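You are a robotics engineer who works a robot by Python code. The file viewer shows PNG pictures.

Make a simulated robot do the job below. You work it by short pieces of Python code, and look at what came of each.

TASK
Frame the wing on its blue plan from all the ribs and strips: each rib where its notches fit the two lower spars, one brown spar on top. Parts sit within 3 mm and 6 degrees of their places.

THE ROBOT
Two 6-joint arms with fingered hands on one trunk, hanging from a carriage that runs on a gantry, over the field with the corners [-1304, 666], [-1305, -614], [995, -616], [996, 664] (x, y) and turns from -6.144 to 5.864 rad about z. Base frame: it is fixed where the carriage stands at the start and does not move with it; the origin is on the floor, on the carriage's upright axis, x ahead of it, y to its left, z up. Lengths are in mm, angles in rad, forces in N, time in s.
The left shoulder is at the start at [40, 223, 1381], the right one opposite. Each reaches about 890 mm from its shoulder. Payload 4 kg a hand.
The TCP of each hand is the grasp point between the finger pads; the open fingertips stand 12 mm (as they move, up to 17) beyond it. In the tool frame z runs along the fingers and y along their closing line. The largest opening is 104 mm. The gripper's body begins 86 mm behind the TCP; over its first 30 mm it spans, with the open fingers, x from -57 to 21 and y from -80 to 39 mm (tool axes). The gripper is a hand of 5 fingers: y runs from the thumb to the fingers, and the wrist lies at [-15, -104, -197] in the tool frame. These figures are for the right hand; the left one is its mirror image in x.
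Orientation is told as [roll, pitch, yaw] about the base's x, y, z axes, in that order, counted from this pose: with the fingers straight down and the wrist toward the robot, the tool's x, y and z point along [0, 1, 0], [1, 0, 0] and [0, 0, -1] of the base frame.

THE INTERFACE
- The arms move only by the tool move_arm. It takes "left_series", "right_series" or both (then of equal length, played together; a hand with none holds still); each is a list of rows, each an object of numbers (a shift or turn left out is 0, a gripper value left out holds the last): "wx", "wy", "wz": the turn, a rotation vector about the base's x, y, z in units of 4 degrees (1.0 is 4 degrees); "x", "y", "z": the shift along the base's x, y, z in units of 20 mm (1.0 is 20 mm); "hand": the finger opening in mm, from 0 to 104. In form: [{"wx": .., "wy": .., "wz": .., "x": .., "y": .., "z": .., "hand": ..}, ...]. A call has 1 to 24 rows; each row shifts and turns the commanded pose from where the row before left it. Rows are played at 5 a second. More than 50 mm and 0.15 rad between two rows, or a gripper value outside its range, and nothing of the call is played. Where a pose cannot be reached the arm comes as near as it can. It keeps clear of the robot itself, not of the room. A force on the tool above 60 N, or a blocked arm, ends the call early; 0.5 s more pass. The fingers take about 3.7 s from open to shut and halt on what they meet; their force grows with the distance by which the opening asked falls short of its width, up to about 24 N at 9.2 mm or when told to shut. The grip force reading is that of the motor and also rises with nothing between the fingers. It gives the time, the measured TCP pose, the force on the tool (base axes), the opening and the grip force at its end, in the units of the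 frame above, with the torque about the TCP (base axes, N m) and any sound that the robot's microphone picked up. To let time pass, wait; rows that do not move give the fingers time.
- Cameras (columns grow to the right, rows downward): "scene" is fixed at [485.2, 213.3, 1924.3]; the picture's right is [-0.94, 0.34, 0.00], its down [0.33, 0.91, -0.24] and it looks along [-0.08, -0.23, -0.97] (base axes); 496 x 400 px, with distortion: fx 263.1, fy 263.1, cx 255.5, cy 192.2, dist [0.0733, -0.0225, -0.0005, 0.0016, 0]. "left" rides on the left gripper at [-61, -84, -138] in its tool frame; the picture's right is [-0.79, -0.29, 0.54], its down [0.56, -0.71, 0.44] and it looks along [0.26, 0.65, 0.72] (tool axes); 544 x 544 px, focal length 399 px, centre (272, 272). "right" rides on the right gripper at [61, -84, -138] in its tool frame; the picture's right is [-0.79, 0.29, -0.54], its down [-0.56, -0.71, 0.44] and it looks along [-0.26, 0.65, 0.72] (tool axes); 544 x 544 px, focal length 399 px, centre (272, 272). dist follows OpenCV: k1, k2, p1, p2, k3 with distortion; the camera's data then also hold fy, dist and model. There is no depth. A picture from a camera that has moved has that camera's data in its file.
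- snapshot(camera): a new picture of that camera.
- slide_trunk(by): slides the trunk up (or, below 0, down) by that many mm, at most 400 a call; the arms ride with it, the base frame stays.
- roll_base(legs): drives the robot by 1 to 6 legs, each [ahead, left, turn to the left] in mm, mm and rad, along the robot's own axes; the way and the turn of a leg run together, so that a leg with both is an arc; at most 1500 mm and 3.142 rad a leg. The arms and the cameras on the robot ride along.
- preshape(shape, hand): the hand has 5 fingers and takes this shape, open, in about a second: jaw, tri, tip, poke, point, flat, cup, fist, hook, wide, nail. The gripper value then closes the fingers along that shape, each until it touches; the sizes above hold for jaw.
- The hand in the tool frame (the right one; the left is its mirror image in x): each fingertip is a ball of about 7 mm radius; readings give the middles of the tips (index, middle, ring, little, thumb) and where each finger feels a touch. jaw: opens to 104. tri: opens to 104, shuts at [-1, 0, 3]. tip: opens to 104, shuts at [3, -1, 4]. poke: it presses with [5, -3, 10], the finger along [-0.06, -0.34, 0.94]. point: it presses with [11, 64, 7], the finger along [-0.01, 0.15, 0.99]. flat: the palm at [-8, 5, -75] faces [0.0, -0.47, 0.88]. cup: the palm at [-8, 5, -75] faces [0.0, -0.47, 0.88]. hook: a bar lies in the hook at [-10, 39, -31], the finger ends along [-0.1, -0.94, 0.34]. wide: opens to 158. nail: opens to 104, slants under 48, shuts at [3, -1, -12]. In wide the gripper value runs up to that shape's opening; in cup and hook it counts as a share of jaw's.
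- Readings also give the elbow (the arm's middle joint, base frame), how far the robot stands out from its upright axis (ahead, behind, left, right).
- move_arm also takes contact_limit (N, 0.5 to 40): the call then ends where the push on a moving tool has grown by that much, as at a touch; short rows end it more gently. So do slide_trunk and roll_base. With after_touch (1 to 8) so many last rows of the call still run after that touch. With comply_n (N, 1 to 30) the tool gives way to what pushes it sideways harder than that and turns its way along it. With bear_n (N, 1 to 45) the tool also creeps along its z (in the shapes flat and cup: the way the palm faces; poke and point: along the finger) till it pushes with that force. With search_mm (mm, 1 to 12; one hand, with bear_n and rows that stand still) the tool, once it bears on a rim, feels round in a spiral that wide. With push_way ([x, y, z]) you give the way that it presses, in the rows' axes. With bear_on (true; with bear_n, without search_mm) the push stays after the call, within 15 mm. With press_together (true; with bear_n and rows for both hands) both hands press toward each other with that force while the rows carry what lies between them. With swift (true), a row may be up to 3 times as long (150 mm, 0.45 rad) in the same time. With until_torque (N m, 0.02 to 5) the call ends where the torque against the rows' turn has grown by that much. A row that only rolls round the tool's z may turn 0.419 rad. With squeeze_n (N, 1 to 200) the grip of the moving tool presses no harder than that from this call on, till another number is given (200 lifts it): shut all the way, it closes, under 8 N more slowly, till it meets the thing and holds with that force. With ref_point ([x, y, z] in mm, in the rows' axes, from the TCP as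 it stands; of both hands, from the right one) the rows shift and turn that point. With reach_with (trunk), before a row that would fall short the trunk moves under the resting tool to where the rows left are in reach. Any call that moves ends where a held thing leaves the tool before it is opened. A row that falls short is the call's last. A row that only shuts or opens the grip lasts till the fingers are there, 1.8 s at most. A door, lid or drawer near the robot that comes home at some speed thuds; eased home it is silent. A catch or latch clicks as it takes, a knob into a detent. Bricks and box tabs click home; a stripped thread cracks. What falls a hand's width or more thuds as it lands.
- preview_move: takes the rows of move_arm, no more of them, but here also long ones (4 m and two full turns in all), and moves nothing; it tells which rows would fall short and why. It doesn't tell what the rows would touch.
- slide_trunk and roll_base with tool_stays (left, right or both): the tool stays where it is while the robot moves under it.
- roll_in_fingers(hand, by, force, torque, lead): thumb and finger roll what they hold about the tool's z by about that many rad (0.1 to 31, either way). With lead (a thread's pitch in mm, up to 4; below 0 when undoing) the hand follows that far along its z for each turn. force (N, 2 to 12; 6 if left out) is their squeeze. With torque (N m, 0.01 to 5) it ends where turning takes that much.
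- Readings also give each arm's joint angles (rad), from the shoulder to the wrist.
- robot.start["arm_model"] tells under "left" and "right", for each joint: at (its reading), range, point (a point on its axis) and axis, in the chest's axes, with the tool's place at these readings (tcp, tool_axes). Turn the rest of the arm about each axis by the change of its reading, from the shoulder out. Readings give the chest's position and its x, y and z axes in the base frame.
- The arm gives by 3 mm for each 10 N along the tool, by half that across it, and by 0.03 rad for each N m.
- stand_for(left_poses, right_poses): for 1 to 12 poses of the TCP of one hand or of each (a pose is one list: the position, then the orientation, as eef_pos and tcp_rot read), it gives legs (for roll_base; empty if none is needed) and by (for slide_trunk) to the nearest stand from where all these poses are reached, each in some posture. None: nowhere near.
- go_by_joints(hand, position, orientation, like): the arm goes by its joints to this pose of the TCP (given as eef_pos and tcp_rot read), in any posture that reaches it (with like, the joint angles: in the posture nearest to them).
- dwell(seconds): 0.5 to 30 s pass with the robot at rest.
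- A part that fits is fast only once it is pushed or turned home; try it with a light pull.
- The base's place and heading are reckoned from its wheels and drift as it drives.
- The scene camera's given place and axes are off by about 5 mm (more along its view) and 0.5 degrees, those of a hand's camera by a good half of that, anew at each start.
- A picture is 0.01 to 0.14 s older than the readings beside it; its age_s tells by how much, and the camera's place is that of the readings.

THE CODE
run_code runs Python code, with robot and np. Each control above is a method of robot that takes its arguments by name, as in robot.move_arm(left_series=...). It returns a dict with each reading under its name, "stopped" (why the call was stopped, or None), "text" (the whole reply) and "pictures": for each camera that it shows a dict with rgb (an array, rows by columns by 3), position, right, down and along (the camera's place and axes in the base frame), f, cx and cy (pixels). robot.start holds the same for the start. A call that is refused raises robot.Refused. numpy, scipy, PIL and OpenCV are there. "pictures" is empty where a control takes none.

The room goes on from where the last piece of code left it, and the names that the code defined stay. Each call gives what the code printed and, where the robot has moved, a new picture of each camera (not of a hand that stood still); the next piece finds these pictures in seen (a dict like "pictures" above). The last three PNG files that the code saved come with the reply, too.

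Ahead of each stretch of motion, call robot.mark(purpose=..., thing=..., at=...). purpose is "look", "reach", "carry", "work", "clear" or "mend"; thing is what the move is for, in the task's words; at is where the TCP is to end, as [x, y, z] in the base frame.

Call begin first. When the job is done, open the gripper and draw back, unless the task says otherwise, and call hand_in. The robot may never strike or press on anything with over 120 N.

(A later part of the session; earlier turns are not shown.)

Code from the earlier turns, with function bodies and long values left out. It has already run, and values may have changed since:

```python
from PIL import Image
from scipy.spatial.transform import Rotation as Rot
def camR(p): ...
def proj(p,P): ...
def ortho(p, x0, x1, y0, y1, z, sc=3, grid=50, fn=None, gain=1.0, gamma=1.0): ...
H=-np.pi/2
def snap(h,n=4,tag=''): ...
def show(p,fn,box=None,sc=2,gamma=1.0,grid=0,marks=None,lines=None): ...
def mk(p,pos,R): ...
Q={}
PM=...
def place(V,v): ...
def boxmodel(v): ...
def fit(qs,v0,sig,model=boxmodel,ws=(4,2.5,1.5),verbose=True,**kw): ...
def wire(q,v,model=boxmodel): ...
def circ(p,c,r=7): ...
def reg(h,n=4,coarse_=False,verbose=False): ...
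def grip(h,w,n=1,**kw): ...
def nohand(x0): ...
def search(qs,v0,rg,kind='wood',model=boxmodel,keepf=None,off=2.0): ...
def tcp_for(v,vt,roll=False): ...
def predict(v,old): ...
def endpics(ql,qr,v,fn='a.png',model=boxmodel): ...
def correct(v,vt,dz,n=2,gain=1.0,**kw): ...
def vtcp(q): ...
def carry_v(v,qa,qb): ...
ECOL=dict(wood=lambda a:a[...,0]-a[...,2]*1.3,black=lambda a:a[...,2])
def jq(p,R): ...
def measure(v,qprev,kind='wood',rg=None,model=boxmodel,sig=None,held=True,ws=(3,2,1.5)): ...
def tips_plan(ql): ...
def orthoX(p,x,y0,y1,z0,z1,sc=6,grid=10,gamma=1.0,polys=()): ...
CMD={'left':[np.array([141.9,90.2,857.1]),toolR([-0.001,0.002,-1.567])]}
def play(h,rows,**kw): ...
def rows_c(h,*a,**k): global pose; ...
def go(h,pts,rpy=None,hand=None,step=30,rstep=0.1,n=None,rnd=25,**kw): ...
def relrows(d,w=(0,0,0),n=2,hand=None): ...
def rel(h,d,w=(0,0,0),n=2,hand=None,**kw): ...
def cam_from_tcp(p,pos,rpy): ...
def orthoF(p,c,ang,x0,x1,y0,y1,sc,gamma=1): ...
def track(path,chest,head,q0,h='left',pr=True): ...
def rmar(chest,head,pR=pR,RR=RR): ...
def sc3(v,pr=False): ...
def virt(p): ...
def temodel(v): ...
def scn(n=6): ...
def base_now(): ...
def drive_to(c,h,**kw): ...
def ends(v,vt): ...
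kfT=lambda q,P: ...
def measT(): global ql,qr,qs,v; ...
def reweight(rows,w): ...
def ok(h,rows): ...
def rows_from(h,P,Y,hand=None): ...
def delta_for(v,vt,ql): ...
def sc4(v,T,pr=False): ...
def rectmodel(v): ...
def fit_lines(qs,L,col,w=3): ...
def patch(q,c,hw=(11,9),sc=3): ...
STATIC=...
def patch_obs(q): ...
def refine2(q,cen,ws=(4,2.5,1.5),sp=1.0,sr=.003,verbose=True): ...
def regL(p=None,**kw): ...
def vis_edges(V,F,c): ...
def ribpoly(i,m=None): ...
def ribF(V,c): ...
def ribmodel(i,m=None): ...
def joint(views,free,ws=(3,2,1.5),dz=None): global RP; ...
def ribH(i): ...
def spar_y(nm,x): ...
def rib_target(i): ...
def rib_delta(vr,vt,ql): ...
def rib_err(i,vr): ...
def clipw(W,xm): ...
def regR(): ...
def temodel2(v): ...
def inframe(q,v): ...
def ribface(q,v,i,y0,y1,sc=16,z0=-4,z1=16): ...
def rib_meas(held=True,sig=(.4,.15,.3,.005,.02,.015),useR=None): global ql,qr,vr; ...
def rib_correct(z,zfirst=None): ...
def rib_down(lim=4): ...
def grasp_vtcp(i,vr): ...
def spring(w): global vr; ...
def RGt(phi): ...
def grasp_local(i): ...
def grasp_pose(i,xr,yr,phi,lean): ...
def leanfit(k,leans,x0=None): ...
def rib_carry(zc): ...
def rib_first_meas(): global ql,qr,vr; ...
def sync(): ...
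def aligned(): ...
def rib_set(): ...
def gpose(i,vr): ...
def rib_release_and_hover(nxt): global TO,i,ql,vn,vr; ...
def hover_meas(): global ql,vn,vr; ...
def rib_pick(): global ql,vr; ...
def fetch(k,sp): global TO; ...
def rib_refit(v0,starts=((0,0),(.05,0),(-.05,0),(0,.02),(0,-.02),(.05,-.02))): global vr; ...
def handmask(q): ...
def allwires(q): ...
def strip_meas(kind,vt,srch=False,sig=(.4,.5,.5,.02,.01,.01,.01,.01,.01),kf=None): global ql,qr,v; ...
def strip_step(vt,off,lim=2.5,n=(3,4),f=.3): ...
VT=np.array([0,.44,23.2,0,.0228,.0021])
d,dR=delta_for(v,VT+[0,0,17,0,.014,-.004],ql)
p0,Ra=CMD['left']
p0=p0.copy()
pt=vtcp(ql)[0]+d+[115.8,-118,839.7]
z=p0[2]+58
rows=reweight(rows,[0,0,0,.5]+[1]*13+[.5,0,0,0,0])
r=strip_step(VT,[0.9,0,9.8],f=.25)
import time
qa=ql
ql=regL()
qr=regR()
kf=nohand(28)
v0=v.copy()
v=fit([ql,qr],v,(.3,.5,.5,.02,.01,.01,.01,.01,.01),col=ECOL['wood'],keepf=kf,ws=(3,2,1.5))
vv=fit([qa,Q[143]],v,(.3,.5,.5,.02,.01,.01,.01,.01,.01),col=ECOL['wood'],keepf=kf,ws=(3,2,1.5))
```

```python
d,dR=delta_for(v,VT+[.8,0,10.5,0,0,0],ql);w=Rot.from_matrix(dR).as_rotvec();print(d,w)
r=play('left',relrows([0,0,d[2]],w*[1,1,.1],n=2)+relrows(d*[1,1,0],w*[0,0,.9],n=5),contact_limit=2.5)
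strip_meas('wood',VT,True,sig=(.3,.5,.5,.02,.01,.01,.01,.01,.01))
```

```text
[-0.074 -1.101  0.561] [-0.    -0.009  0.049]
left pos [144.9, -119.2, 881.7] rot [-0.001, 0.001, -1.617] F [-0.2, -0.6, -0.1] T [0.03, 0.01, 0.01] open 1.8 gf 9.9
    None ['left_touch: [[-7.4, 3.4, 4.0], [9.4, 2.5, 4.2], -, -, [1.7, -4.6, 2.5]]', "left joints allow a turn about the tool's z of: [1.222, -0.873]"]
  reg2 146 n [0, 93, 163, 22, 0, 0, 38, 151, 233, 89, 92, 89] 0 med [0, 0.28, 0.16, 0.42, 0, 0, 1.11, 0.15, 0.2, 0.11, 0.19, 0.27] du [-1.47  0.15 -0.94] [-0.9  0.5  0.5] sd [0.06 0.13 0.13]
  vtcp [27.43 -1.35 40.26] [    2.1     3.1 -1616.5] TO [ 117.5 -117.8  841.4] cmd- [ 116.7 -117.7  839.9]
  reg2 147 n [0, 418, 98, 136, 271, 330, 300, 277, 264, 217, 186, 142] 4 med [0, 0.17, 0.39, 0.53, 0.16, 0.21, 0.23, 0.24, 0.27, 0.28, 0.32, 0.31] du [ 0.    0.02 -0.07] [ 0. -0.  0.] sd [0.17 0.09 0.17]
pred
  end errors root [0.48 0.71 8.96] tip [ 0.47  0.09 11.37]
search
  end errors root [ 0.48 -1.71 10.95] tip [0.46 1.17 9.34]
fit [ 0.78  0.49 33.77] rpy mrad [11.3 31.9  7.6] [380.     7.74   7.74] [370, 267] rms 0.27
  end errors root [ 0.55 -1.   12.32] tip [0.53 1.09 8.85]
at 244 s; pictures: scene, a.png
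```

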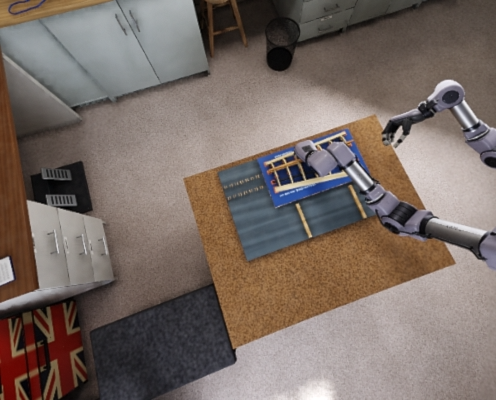

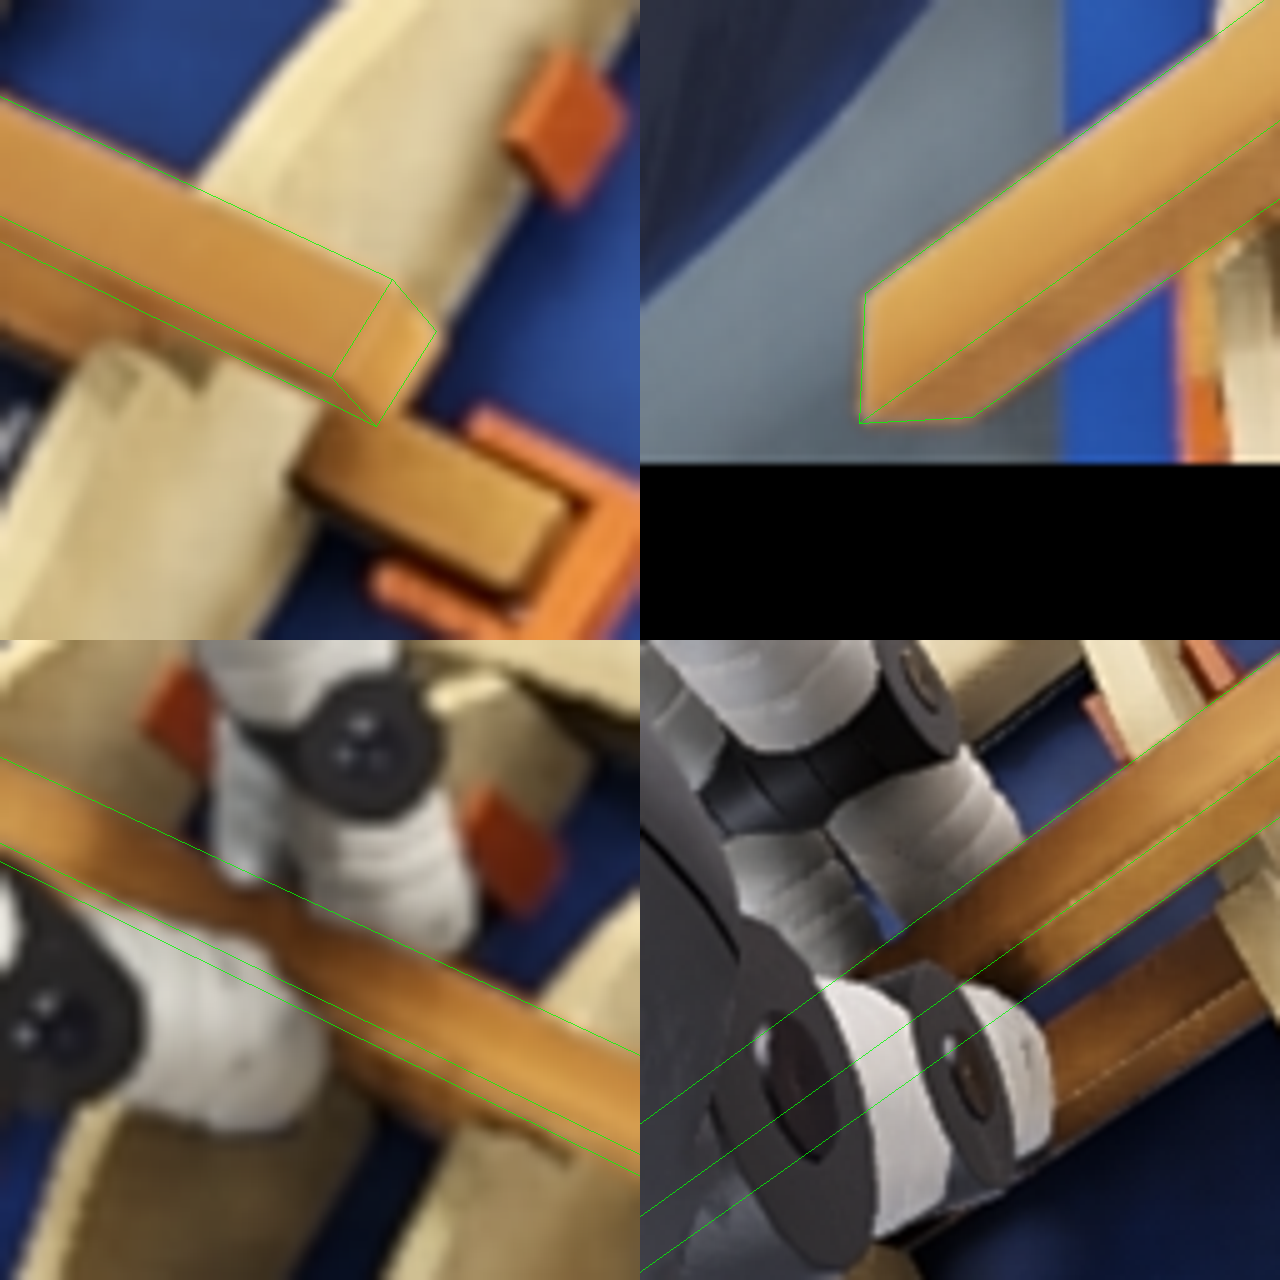

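```python
r=play('left',relrows([.2,-.2,-.5],(0,-.002,-.005),n=2)+relrows([0,0,-5.5],n=5),contact_limit=3)
strip_meas('wood',VT,True,sig=(.3,.5,.5,.02,.01,.01,.01,.01,.01))
```

```text
left pos [144.7, -118.6, 874.3] rot [-0.001, 0.002, -1.617] F [-0.7, 0.1, -1.2] T [0.0, 0.01, -0.03] open 1.8 gf 9.9
    None ['left_touch: [[-6.2, 3.1, 4.1], [9.8, 2.2, 4.2], -, -, [0.9, -5.2, 2.3]]', "left joints allow a turn about the tool's z of: [1.222, -0.873]"]
  reg2 148 n [0, 91, 128, 25, 0, 0, 42, 154, 239, 83, 92, 88] 0 med [0, 0.39, 0.29, 0.49, 0, 0, 0.97, 0.17, 0.19, 0.11, 0.17, 0.23] du [-0.43 -0.81  1.09] [-1.   0.6  0.7] sd [0.06 0.13 0.12]
  vtcp [28.27 -1.71 34.89] [    1.9     4.  -1616.3] TO [ 116.4 -116.9  839.4] cmd- [ 116.1 -117.5  839.3]
  reg2 149 n [0, 417, 94, 136, 274, 329, 304, 282, 268, 211, 190, 120] 4 med [0, 0.16, 0.39, 0.55, 0.17, 0.21, 0.27, 0.24, 0.34, 0.29, 0.3, 0.31] du [ 0.06 -0.02  0.02] [-0.  -0.1 -0.1] sd [0.17 0.09 0.17]
pred
  end errors root [ 1.51 -1.4   6.99] tip [1.49 0.77 3.48]
search
  end errors root [ 1.53 -1.01  2.72] tip [1.5  0.17 6.67]
fit [ 1.65  0.21 27.96] rpy mrad [-2.1 16.   3.1] [380.     7.74   7.74] [332, 297] rms 0.28
  end errors root [ 1.54 -0.43  3.51] tip [ 1.53 -0.04  6.08]
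at 246 s; pictures: scene, left, a.png
```

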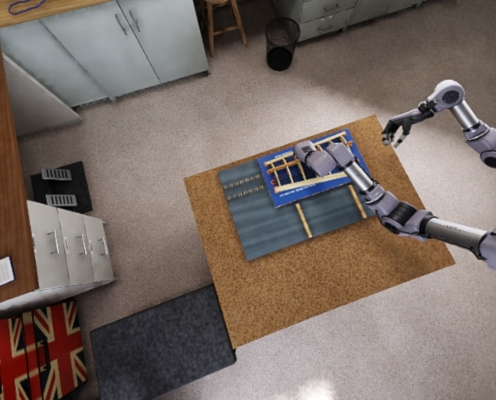

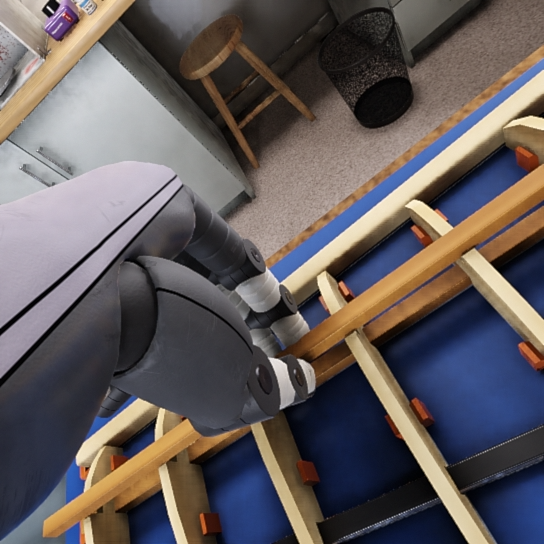

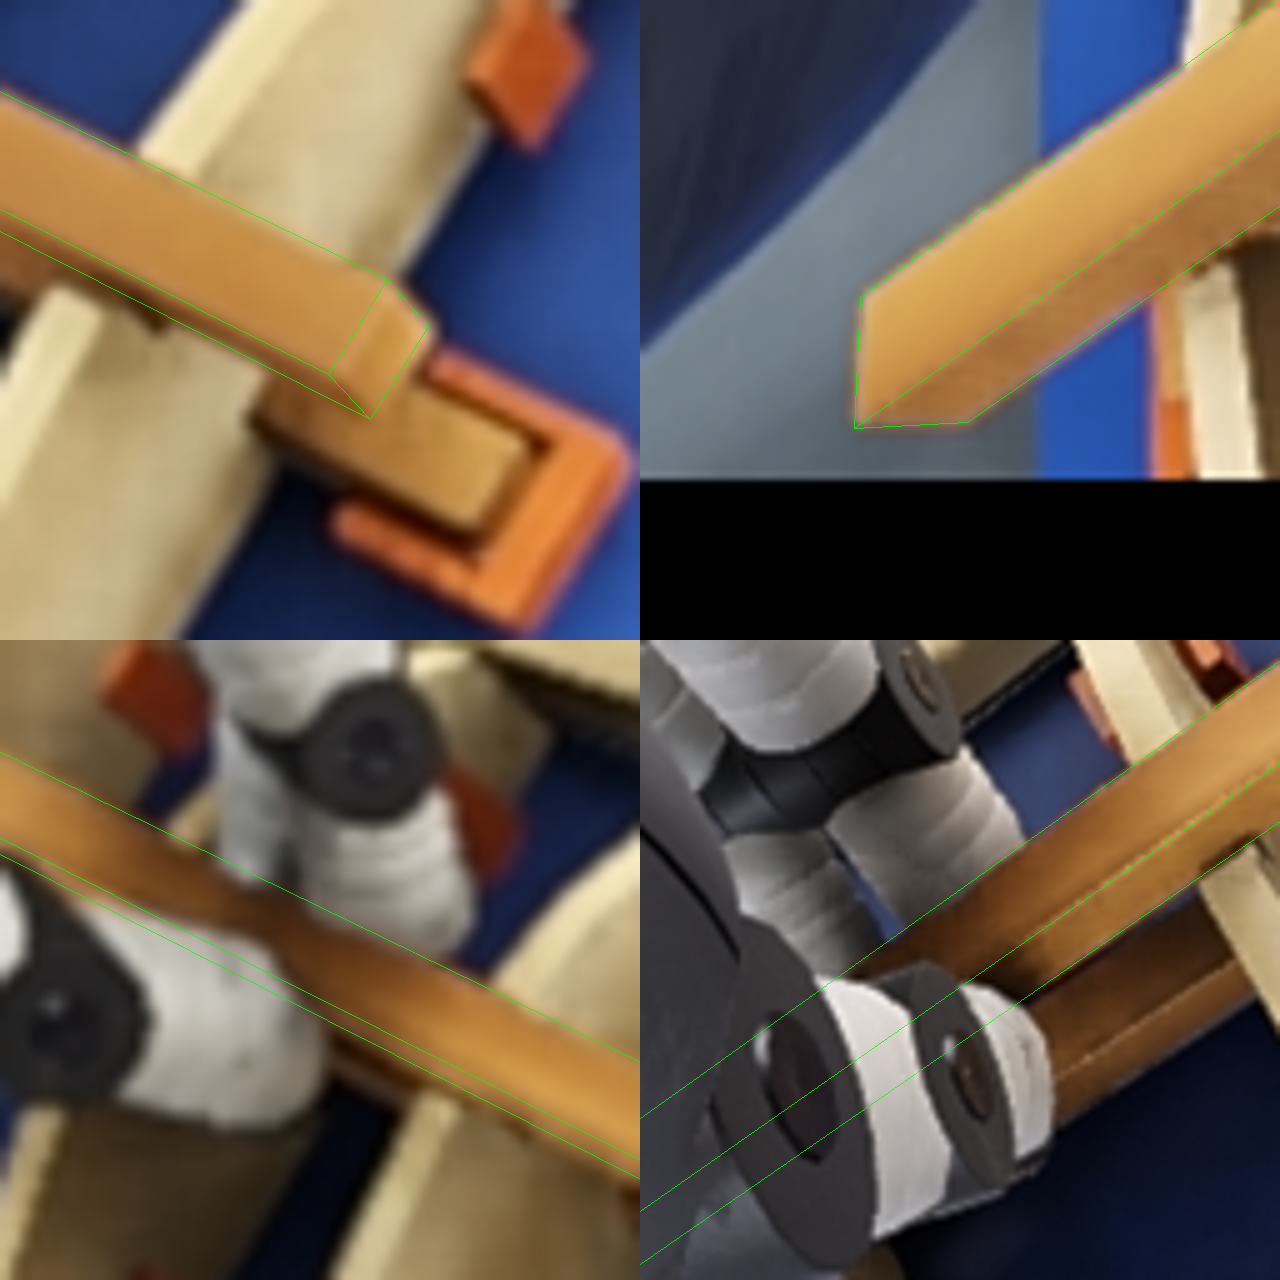

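```python
r=play('left',relrows([-.3,0,-6.4],n=7)+relrows([0,0,0],n=2),contact_limit=5)
strip_meas('wood',VT,True,sig=(.3,.5,.5,.02,.01,.01,.01,.01,.01))
```

```text
left pos [143.9, -119.5, 869.2] rot [-0.001, 0.001, -1.619] F [0.4, 0.6, -0.2] T [-0.01, -0.02, 0.0] open 3.6 gf 9.5
    None ['left_mean force: [-0.03, -0.19, 0.62]', 'left_touch: [[-6.6, 3.7, 4.7], [9.6, 2.4, 2.9], -, -, [-0.2, -5.0, 3.4]]', 'right_mean force: [-0.28, -0.19, -0.15]', "left joints allow a turn about the tool's z of: [1.222, -0.873]"]
  reg2 150 n [0, 87, 81, 19, 0, 0, 30, 153, 236, 79, 88, 65] 0 med [0, 0.55, 0.19, 0.06, 0, 0, 1.33, 0.19, 0.2, 0.11, 0.14, 0.26] du [-0.03 -0.27  0.47] [-0.6 -0.4  0.9] sd [0.06 0.12 0.12]
  vtcp [27.87 -2.07 29.17] [    2.9     3.5 -1618.1] TO [ 116.  -117.4  840. ] cmd- [ 116.2 -117.1  838.6]
  reg2 151 n [0, 421, 90, 137, 290, 329, 311, 285, 271, 213, 185, 126] 4 med [0, 0.12, 0.39, 0.75, 0.17, 0.31, 0.24, 0.25, 0.35, 0.28, 0.28, 0.35] du [ 0.13  0.05 -0.13] [ 0.1 -0.1 -0.6] sd [0.17 0.09 0.17]
pred
  end errors root [ 1.29 -0.39 -2.42] tip [ 1.28 -0.69  0.5 ]
search
  end errors root [ 1.27 -1.74 -0.36] tip [ 1.27 -0.31 -0.65]
fit [ 1.25 -0.38 22.83] rpy mrad [-18.8  24.6   4.9] [380.     7.74   7.74] [243, 315] rms 0.29
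  end errors root [ 1.25 -1.36  0.01] tip [ 1.25 -0.28 -0.69]
at 248 s; pictures: scene, left, a.png
```

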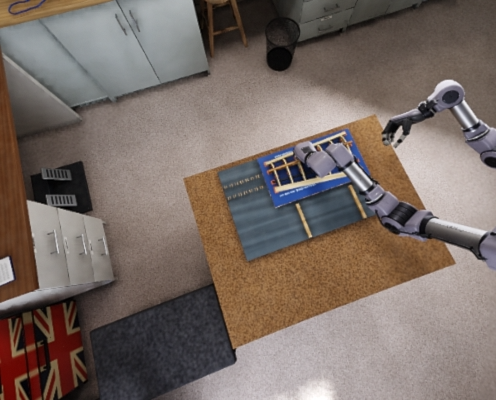

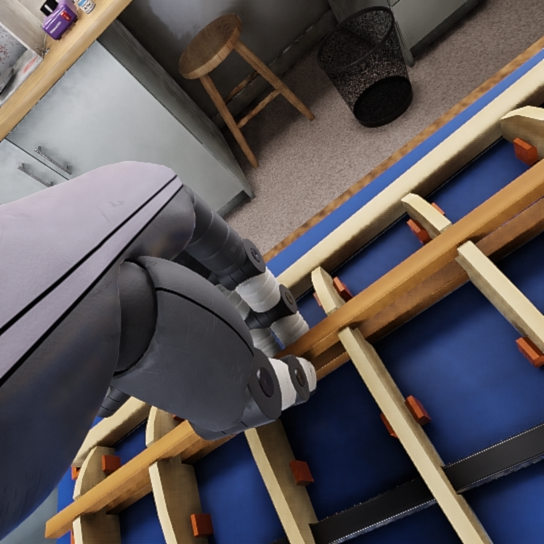

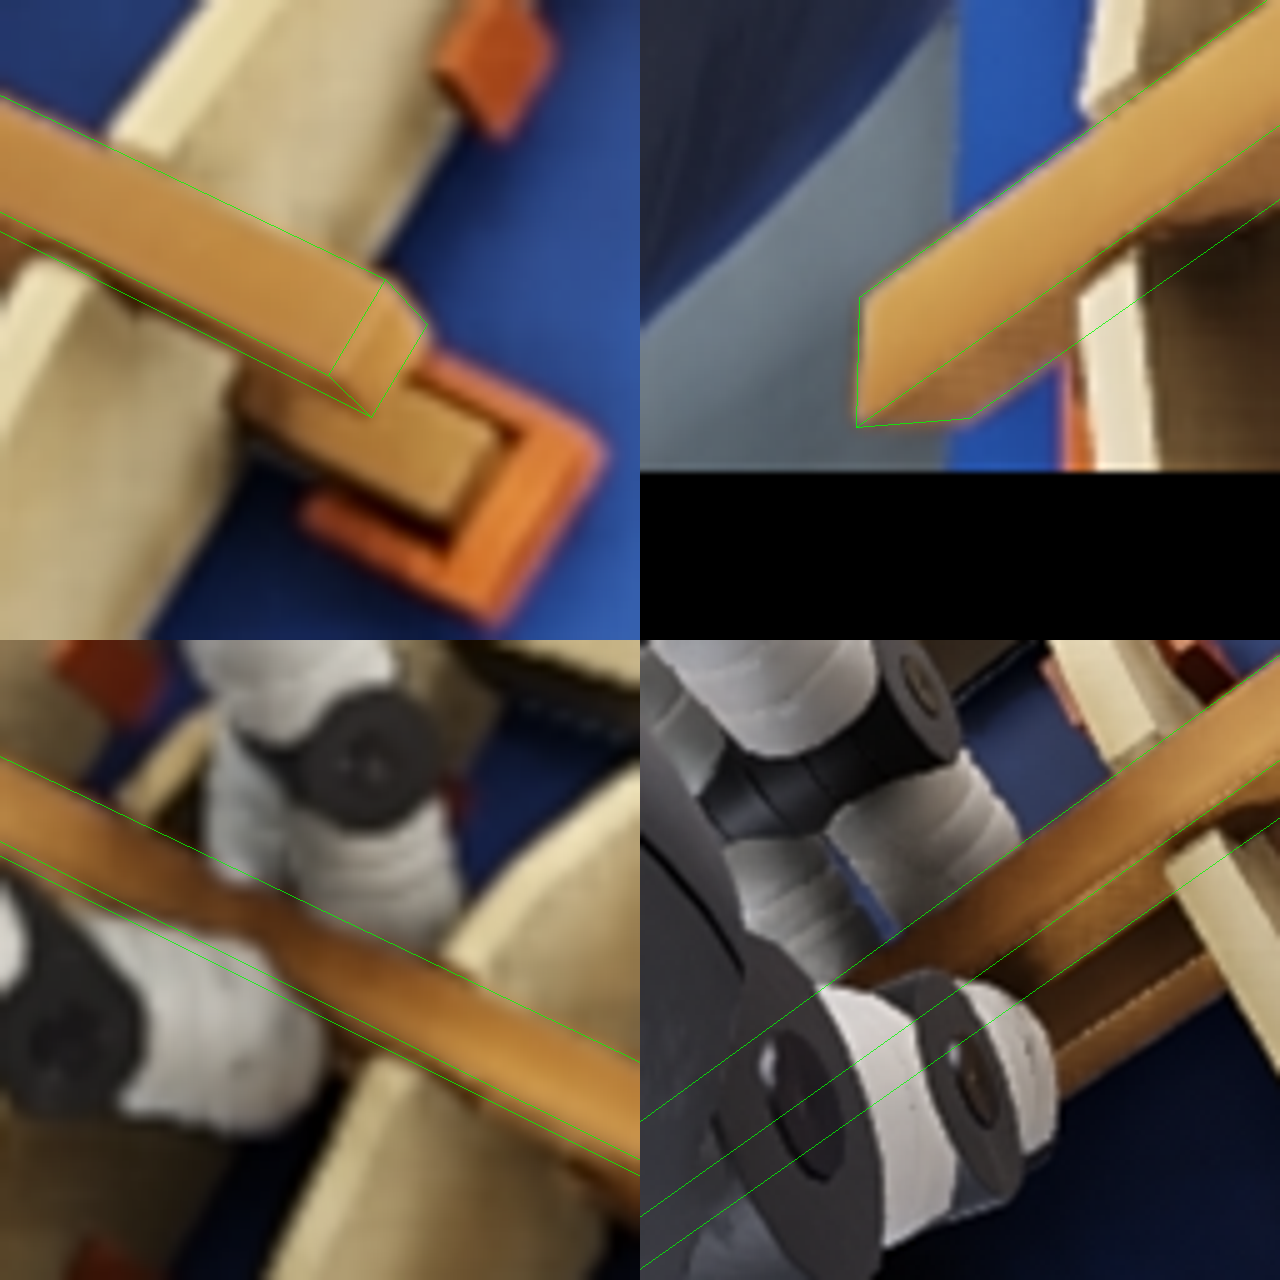

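```python
p=snap('right',12);q12=mk(p,qr['position'],camR(qr))
a1=[np.array(ortho(q12,-202,-178,-10,10,z,sc=18,grid=2)) for z in (31.6,23.6,8)]
a2=[np.array(ortho(q,178,202,-10,10,z,sc=18,grid=2)) for q,z in ((ql,22.9),(ql,14.9),(Q[125],8))]
a3=[np.array(ortho(q,178,202,-10,10,z,sc=18,grid=2)) for q,z in ((q12,22.9),(Q[91],8),(Q[146],8))]
Image.fromarray(np.vstack([np.hstack(a1),np.hstack(a2),np.hstack(a3)])).save('a.png')
```

```text
at 248 s; pictures: a.png
```

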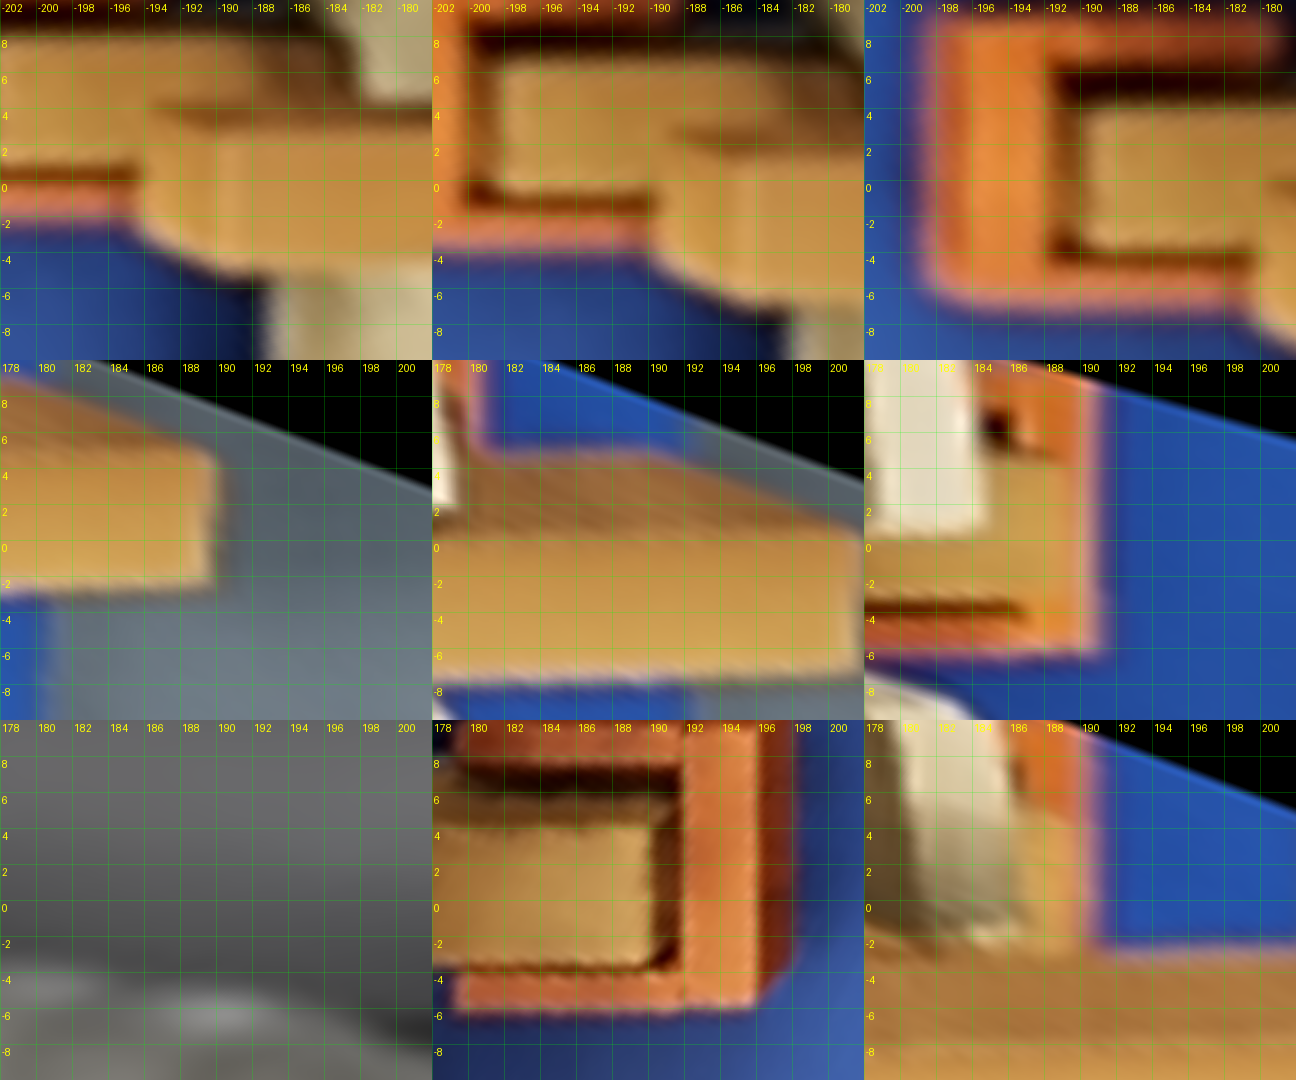

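```python
vTOP=v.copy();p0=CMD['left'][0].copy();pe=np.array([150.,40.,1010.])
robot.mark(purpose='clear',thing='top brown spar',at=[float(x) for x in pe])
r=play('left',[dict(hand=17.)]);print(r['left_fingertips'])
if 'left_touch' not in r and r['left_finger_force']<1:
    rows=rows_c('left',[[p0[0],p0[1],925],pe],[0,0,H-.04],hand=17,step=22,rnd=25,n=15)
    for w in rows[:6]: w['hand']=17.
    for w in rows[6:]: w['hand']=40.
    print(np.cumsum(np.array([[w['x']*20,w['y']*20,w['z']*20] for w in rows]),0).round(1).T)
    if ok('left',rows): r=play('left',rows)
```

```text
left pos [143.8, -119.3, 868.7] rot [-0.001, 0.001, -1.617] F [-0.4, 0.3, 0.2] T [0.03, -0.03, -0.02] open 17.6 gf 0.1
    None ['left_mean force: [0.09, 0.05, 0.56]', 'right_mean force: [0.07, 0.23, 0.03]', "left joints allow a turn about the tool's z of: [1.222, -0.873]"]
[[-7.2, 15.0, 3.8], [9.7, 14.7, 3.8], [26.1, -6.5, -56.7], [41.3, -9.7, -63.7], [-0.2, -16.2, 3.7]]
[[  0.    0.    0.    0.1   0.5   1.2   1.8   2.4   3.1   3.7   4.4   5.    5.5   5.8   6. ]
 [  0.    0.    0.    2.9  14.4  30.9  47.9  64.9  81.9  98.9 115.9 132.9 146.8 155.6 159.2]
 [  4.1  14.   29.8  48.7  64.   73.8  82.8  91.9 101.  110.1 119.1 128.2 135.6 140.3 142.2]]
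every row is in reach
left pos [149.0, 39.7, 1010.8] rot [0.003, -0.002, -1.608] F [-0.3, 0.2, 1.0] T [0.01, -0.02, -0.01] open 38.4 gf 0.2
    None ["left joints allow a turn about the tool's z of: [1.047, -1.047]"]
at 253 s; pictures: scene, left
```

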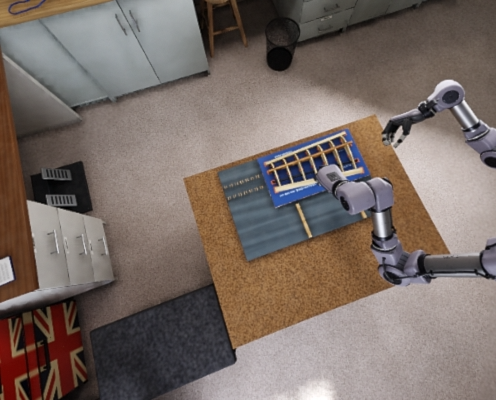

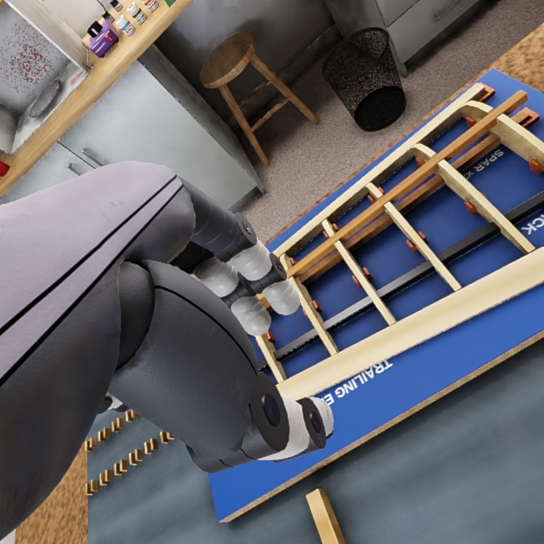

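```python
ql=regL();qr=regR()
NOM={'le':(np.array([0,-47.05,6,0,0,.0495,380,11.6,11.6]),'pale'),'top':(np.array([0,0,23.2,0,.0228,0,380,7.75,7.75]),'wood'),'b':(np.array([0,0,4,0,0,0,380,7.75,7.75]),'wood'),'k':(np.array([0,PM['rc'],4,0,0,np.arctan(PM['rs']),380,7.6,7.75]),'black')}
kf=lambda q,P:(P[:,0]<85) if q['cam']=='left' else P[:,0]<400
for nm,(v0,kind) in NOM.items():
    print(nm);vv=fit([ql,qr],v0,(1,1,1,.01,.005,.005,.01,.01,.01),col=ECOL[kind],keepf=kf,ws=(2.5,1.5));ends(vv,v0[:6])
v0,md,kind,_=STATIC['te'];print('te, nominal y',(PM['t0']+PM['t1'])/2);vv=fit([ql,qr],v0,(1,1,1,.01,.005,.005,.01,.01,.01,.01),md,col=ECOL[kind],keepf=kf,ws=(2.5,1.5))
for k in range(7):
    x=55*(k-3);yt=PM['t0']+PM['ts']*x-3.5;yn=PM['l0']+PM['ls']*x+5
    fit([qr]+([ql] if k<=4 else []),np.r_[x,0,0,0,0,0.],(1,1,.7,.005,.03,.01),ribmodel(k),ws=(2.5,1.5),thr=6,step=.7,keepf=lambda q,P:(P[:,1]<yt)&(P[:,2]>1)&(P[:,1]>yn)&(np.abs(P[:,1])>8))
def nomw(q):
    W=[]
    for nm,(v0,kind) in NOM.items(): W+=wire(q,v0)
    W+=wire(q,STATIC['te'][0],STATIC['te'][1])
    for k in range(7): W+=wire(q,np.r_[55*(k-3),0,0,0,0,0.],ribmodel(k))
    return W
show(qr,'a.png',(0,0,400,400),3.2,lines=nomw(qr));show(qr,'b.png',(0,0,400,400),3.2)
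show(ql,'c.png',(200,50,544,450),3.4,lines=nomw(ql))
```

```text
reg2 153 n [0, 214, 163, 128, 244, 189, 295, 277, 250, 111, 0, 0] 0 med [0, 0.4, 0.17, 0.45, 0.17, 0.23, 0.22, 0.31, 0.35, 0.16, 0, 0] du [-0.26  0.12 -0.23] [-0.  -1.3  0.5] sd [0.38 0.33 0.44]
  vtcp [ 32.74 157.52 170.07] [    7.8     1.  -1607.5] TO [ 116.3 -117.8  840.7] cmd- [ 117.3 -117.5  839.9]
  reg2 154 n [0, 472, 78, 172, 315, 340, 311, 290, 276, 248, 236, 212] 5 med [0, 0.14, 0.21, 0.73, 0.15, 0.3, 0.27, 0.25, 0.32, 0.31, 0.3, 0.29] du [ 0.08  0.14 -0.08] [-0.2 -0.2 -0.3] sd [0.17 0.09 0.17]
le
fit [  1.04 -47.13   5.49] rpy mrad [ 2.   3.2 46.3] [380.   11.6  11.6] [374, 562] rms 0.29
  end errors root [1.04 0.48 0.1 ] tip [ 1.04 -0.74 -1.13]
top
fit [ 0.75  0.14 23.1 ] rpy mrad [-10.5  23.9   2.2] [380.     7.75   7.75] [423, 685] rms 0.3
  end errors root [ 0.75 -0.28  0.12] tip [ 0.75  0.57 -0.28]
b
fit [ 0.38 -1.37  3.71] rpy mrad [ 7.  -1.6 -8.5] [380.     7.75   7.75] [292, 311] rms 0.41
  end errors root [ 0.38  0.24 -0.6 ] tip [ 0.37 -2.97  0.02]
k
fit [ 0.01 63.39  5.15] rpy mrad [  9.1  -8.8 -76.6] [380.     7.6    7.75] [189, 279] rms 0.31
  end errors root [-0.    0.23 -0.53] tip [-0.02  0.36  2.83]
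te, nominal y 103.81428573496706
fit [ -1.73 104.63   0.2 ] rpy mrad [  -0.4    0.4 -111.6] [380.   20.2   8.    3. ] [370, 559] rms 0.29
fit [-164.02   -0.59    0.14] rpy mrad [ 2.6 -7.3  3.3] [] [446, 232] rms 0.17
fit [-109.22   -0.34    0.11] rpy mrad [ 4.1 -5.5  5.4] [] [418, 412] rms 0.2
fit [-54.33  -0.06   0.13] rpy mrad [  4.5 -13.6   2.6] [] [388, 377] rms 0.23
fit [0.77 0.48 0.27] rpy mrad [  0.5 -34.8  -4. ] [] [361, 345] rms 0.24
fit [55.5   0.7   0.43] rpy mrad [ -1.3 -35.5   0. ] [] [326, 131] rms 0.2
fit [110.38   0.82   0.47] rpy mrad [ -1.3 -43.    3.9] [] [281] rms 0.18
fit [165.24   1.     0.34] rpy mrad [ -2.2 -44.4   4.9] [] [271] rms 0.17
at 253 s; pictures: a.png, b.png, c.png
```

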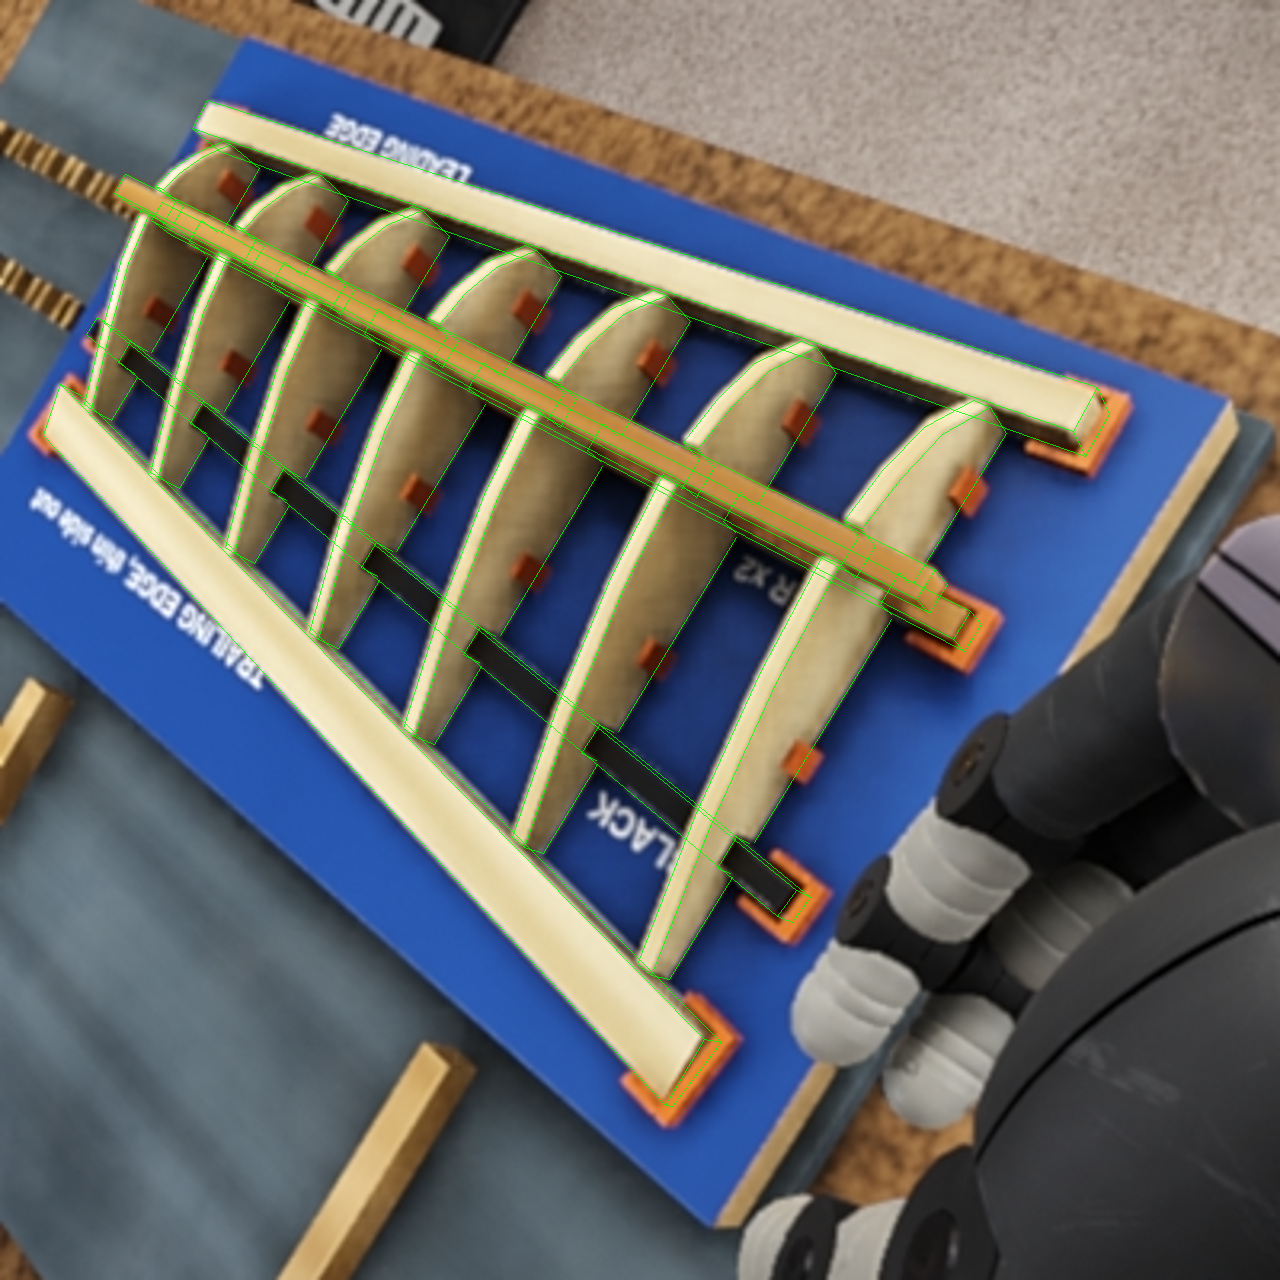

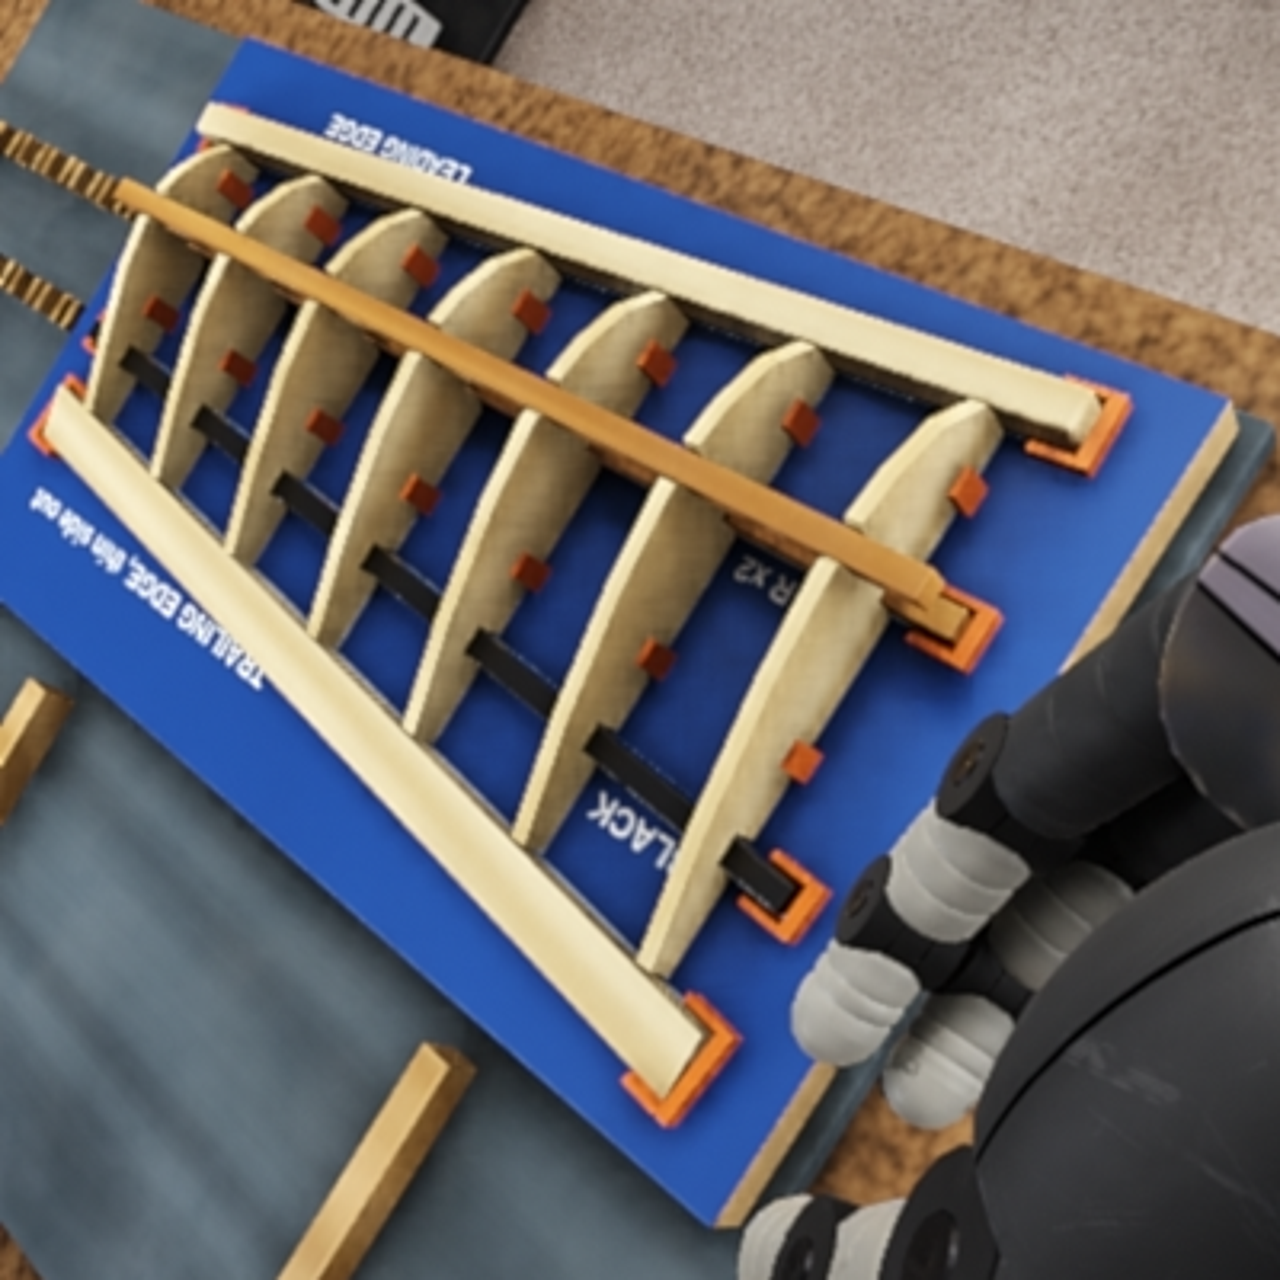

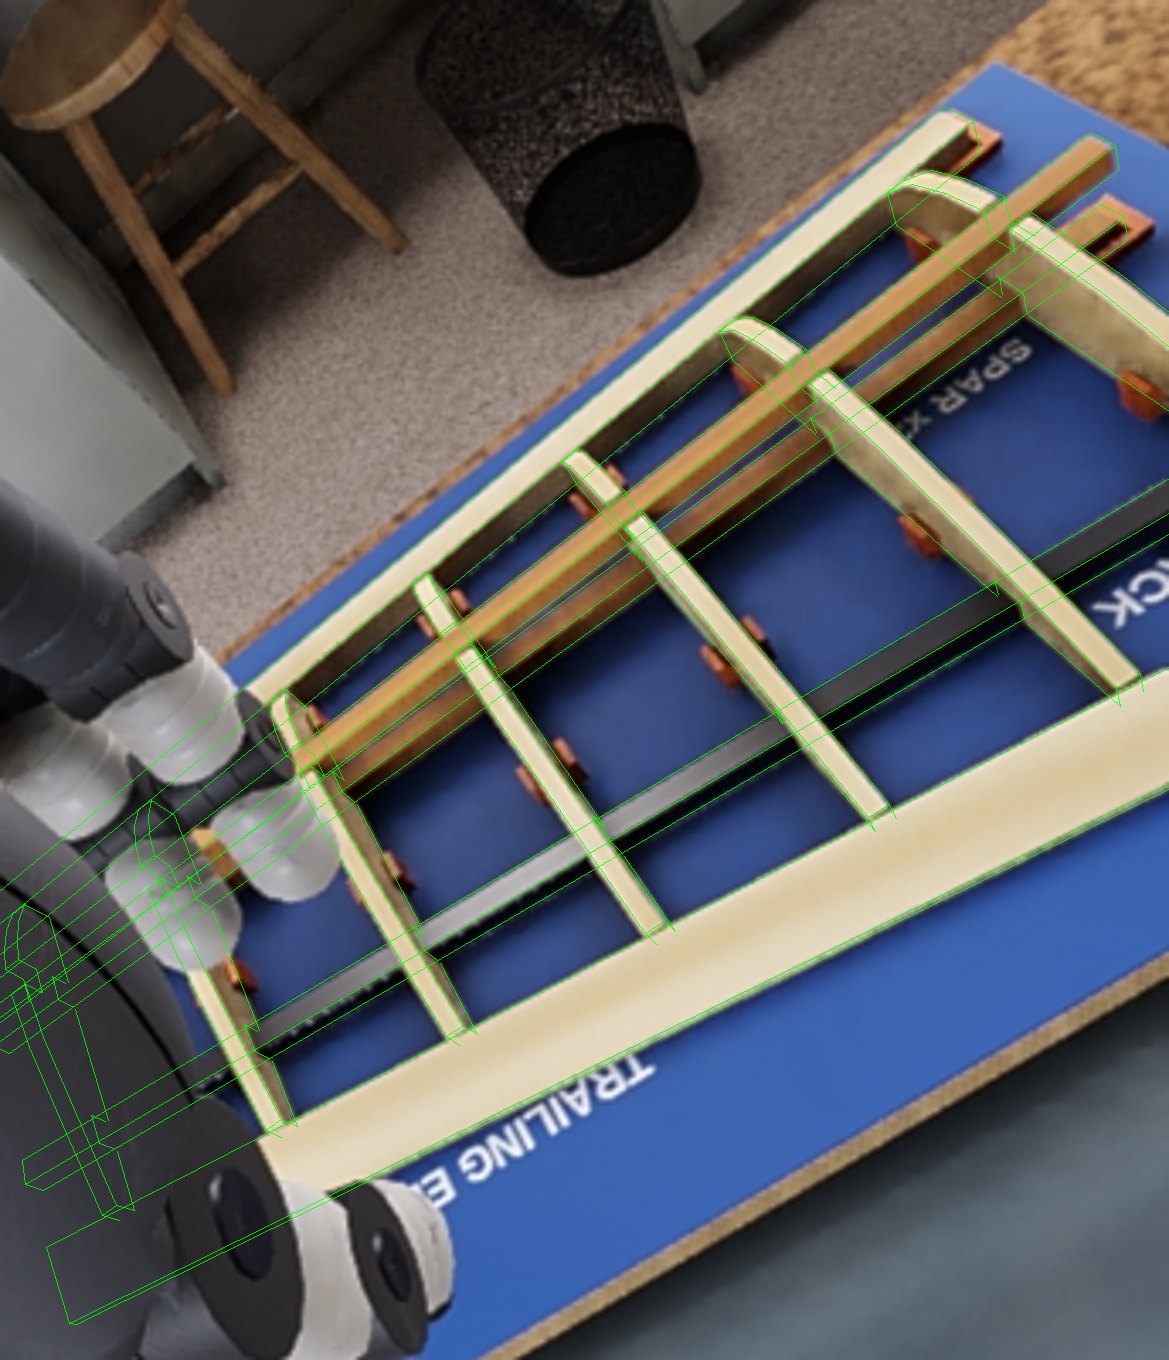

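```python
ims=[]
for q,P,hw in ((Q[55],[150,52,6],40),(Q[105],[150,52,6],40),(qr,[150,52,6],40),(Q[97],[180,50,4],60),(Q[125],[185,0,4],32),(Q[150],[140,0,6],50)):
    u=proj(q,P).round().astype(int);show(q,'a.png',(u[0]-hw,u[1]-hw,u[0]+hw,u[1]+hw),220/hw+1e-6,gamma=.75,lines=wire(q,NOM['k'][0])+wire(q,NOM['b'][0]));ims.append(np.array(Image.open('a.png'))[:440,:440])
Image.fromarray(np.vstack([np.hstack(ims[:3]),np.hstack(ims[3:])])).save('a.png')
```

```text
at 253 s; pictures: a.png
```

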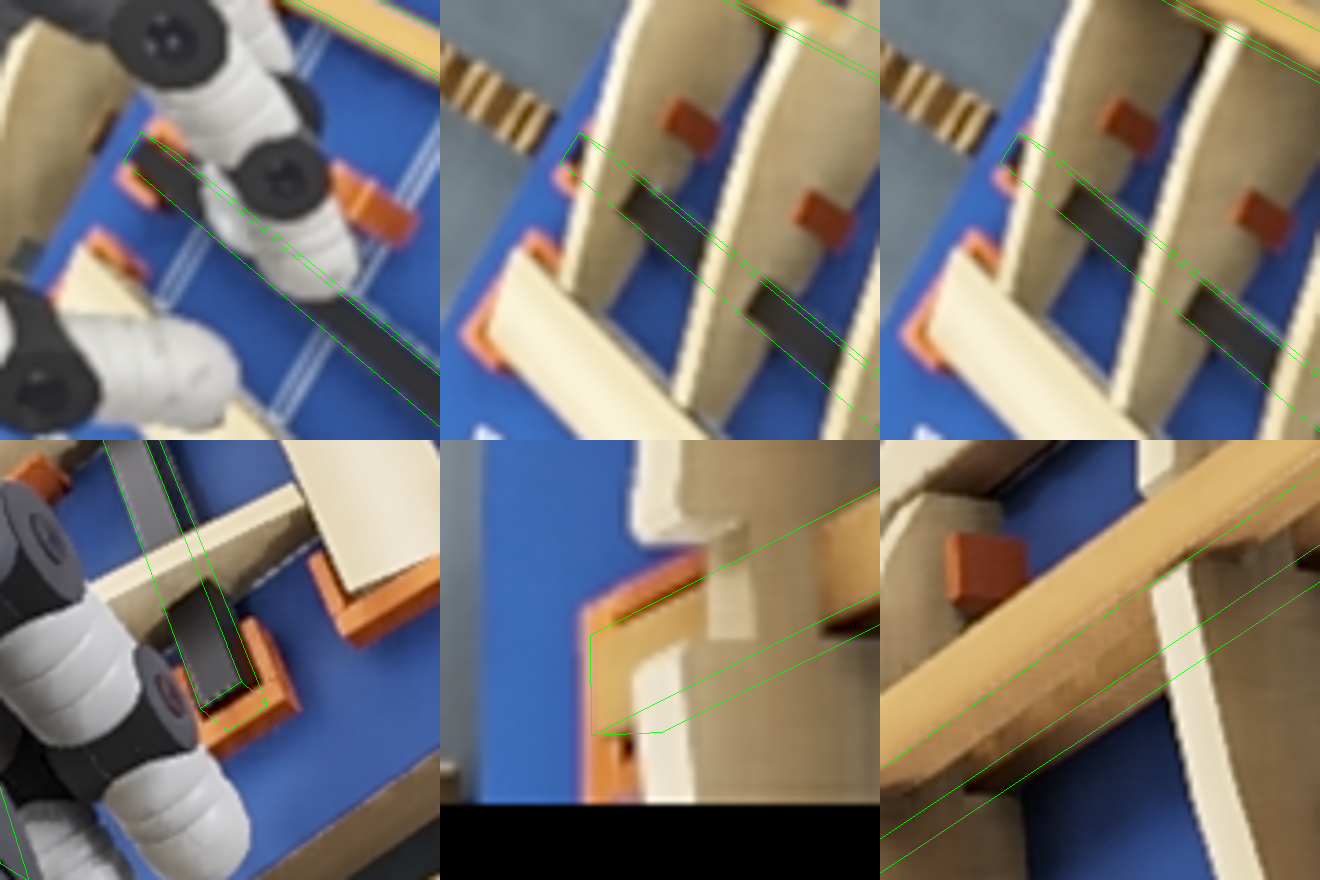

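Request:
hand_in()

```text
Handed in.
```

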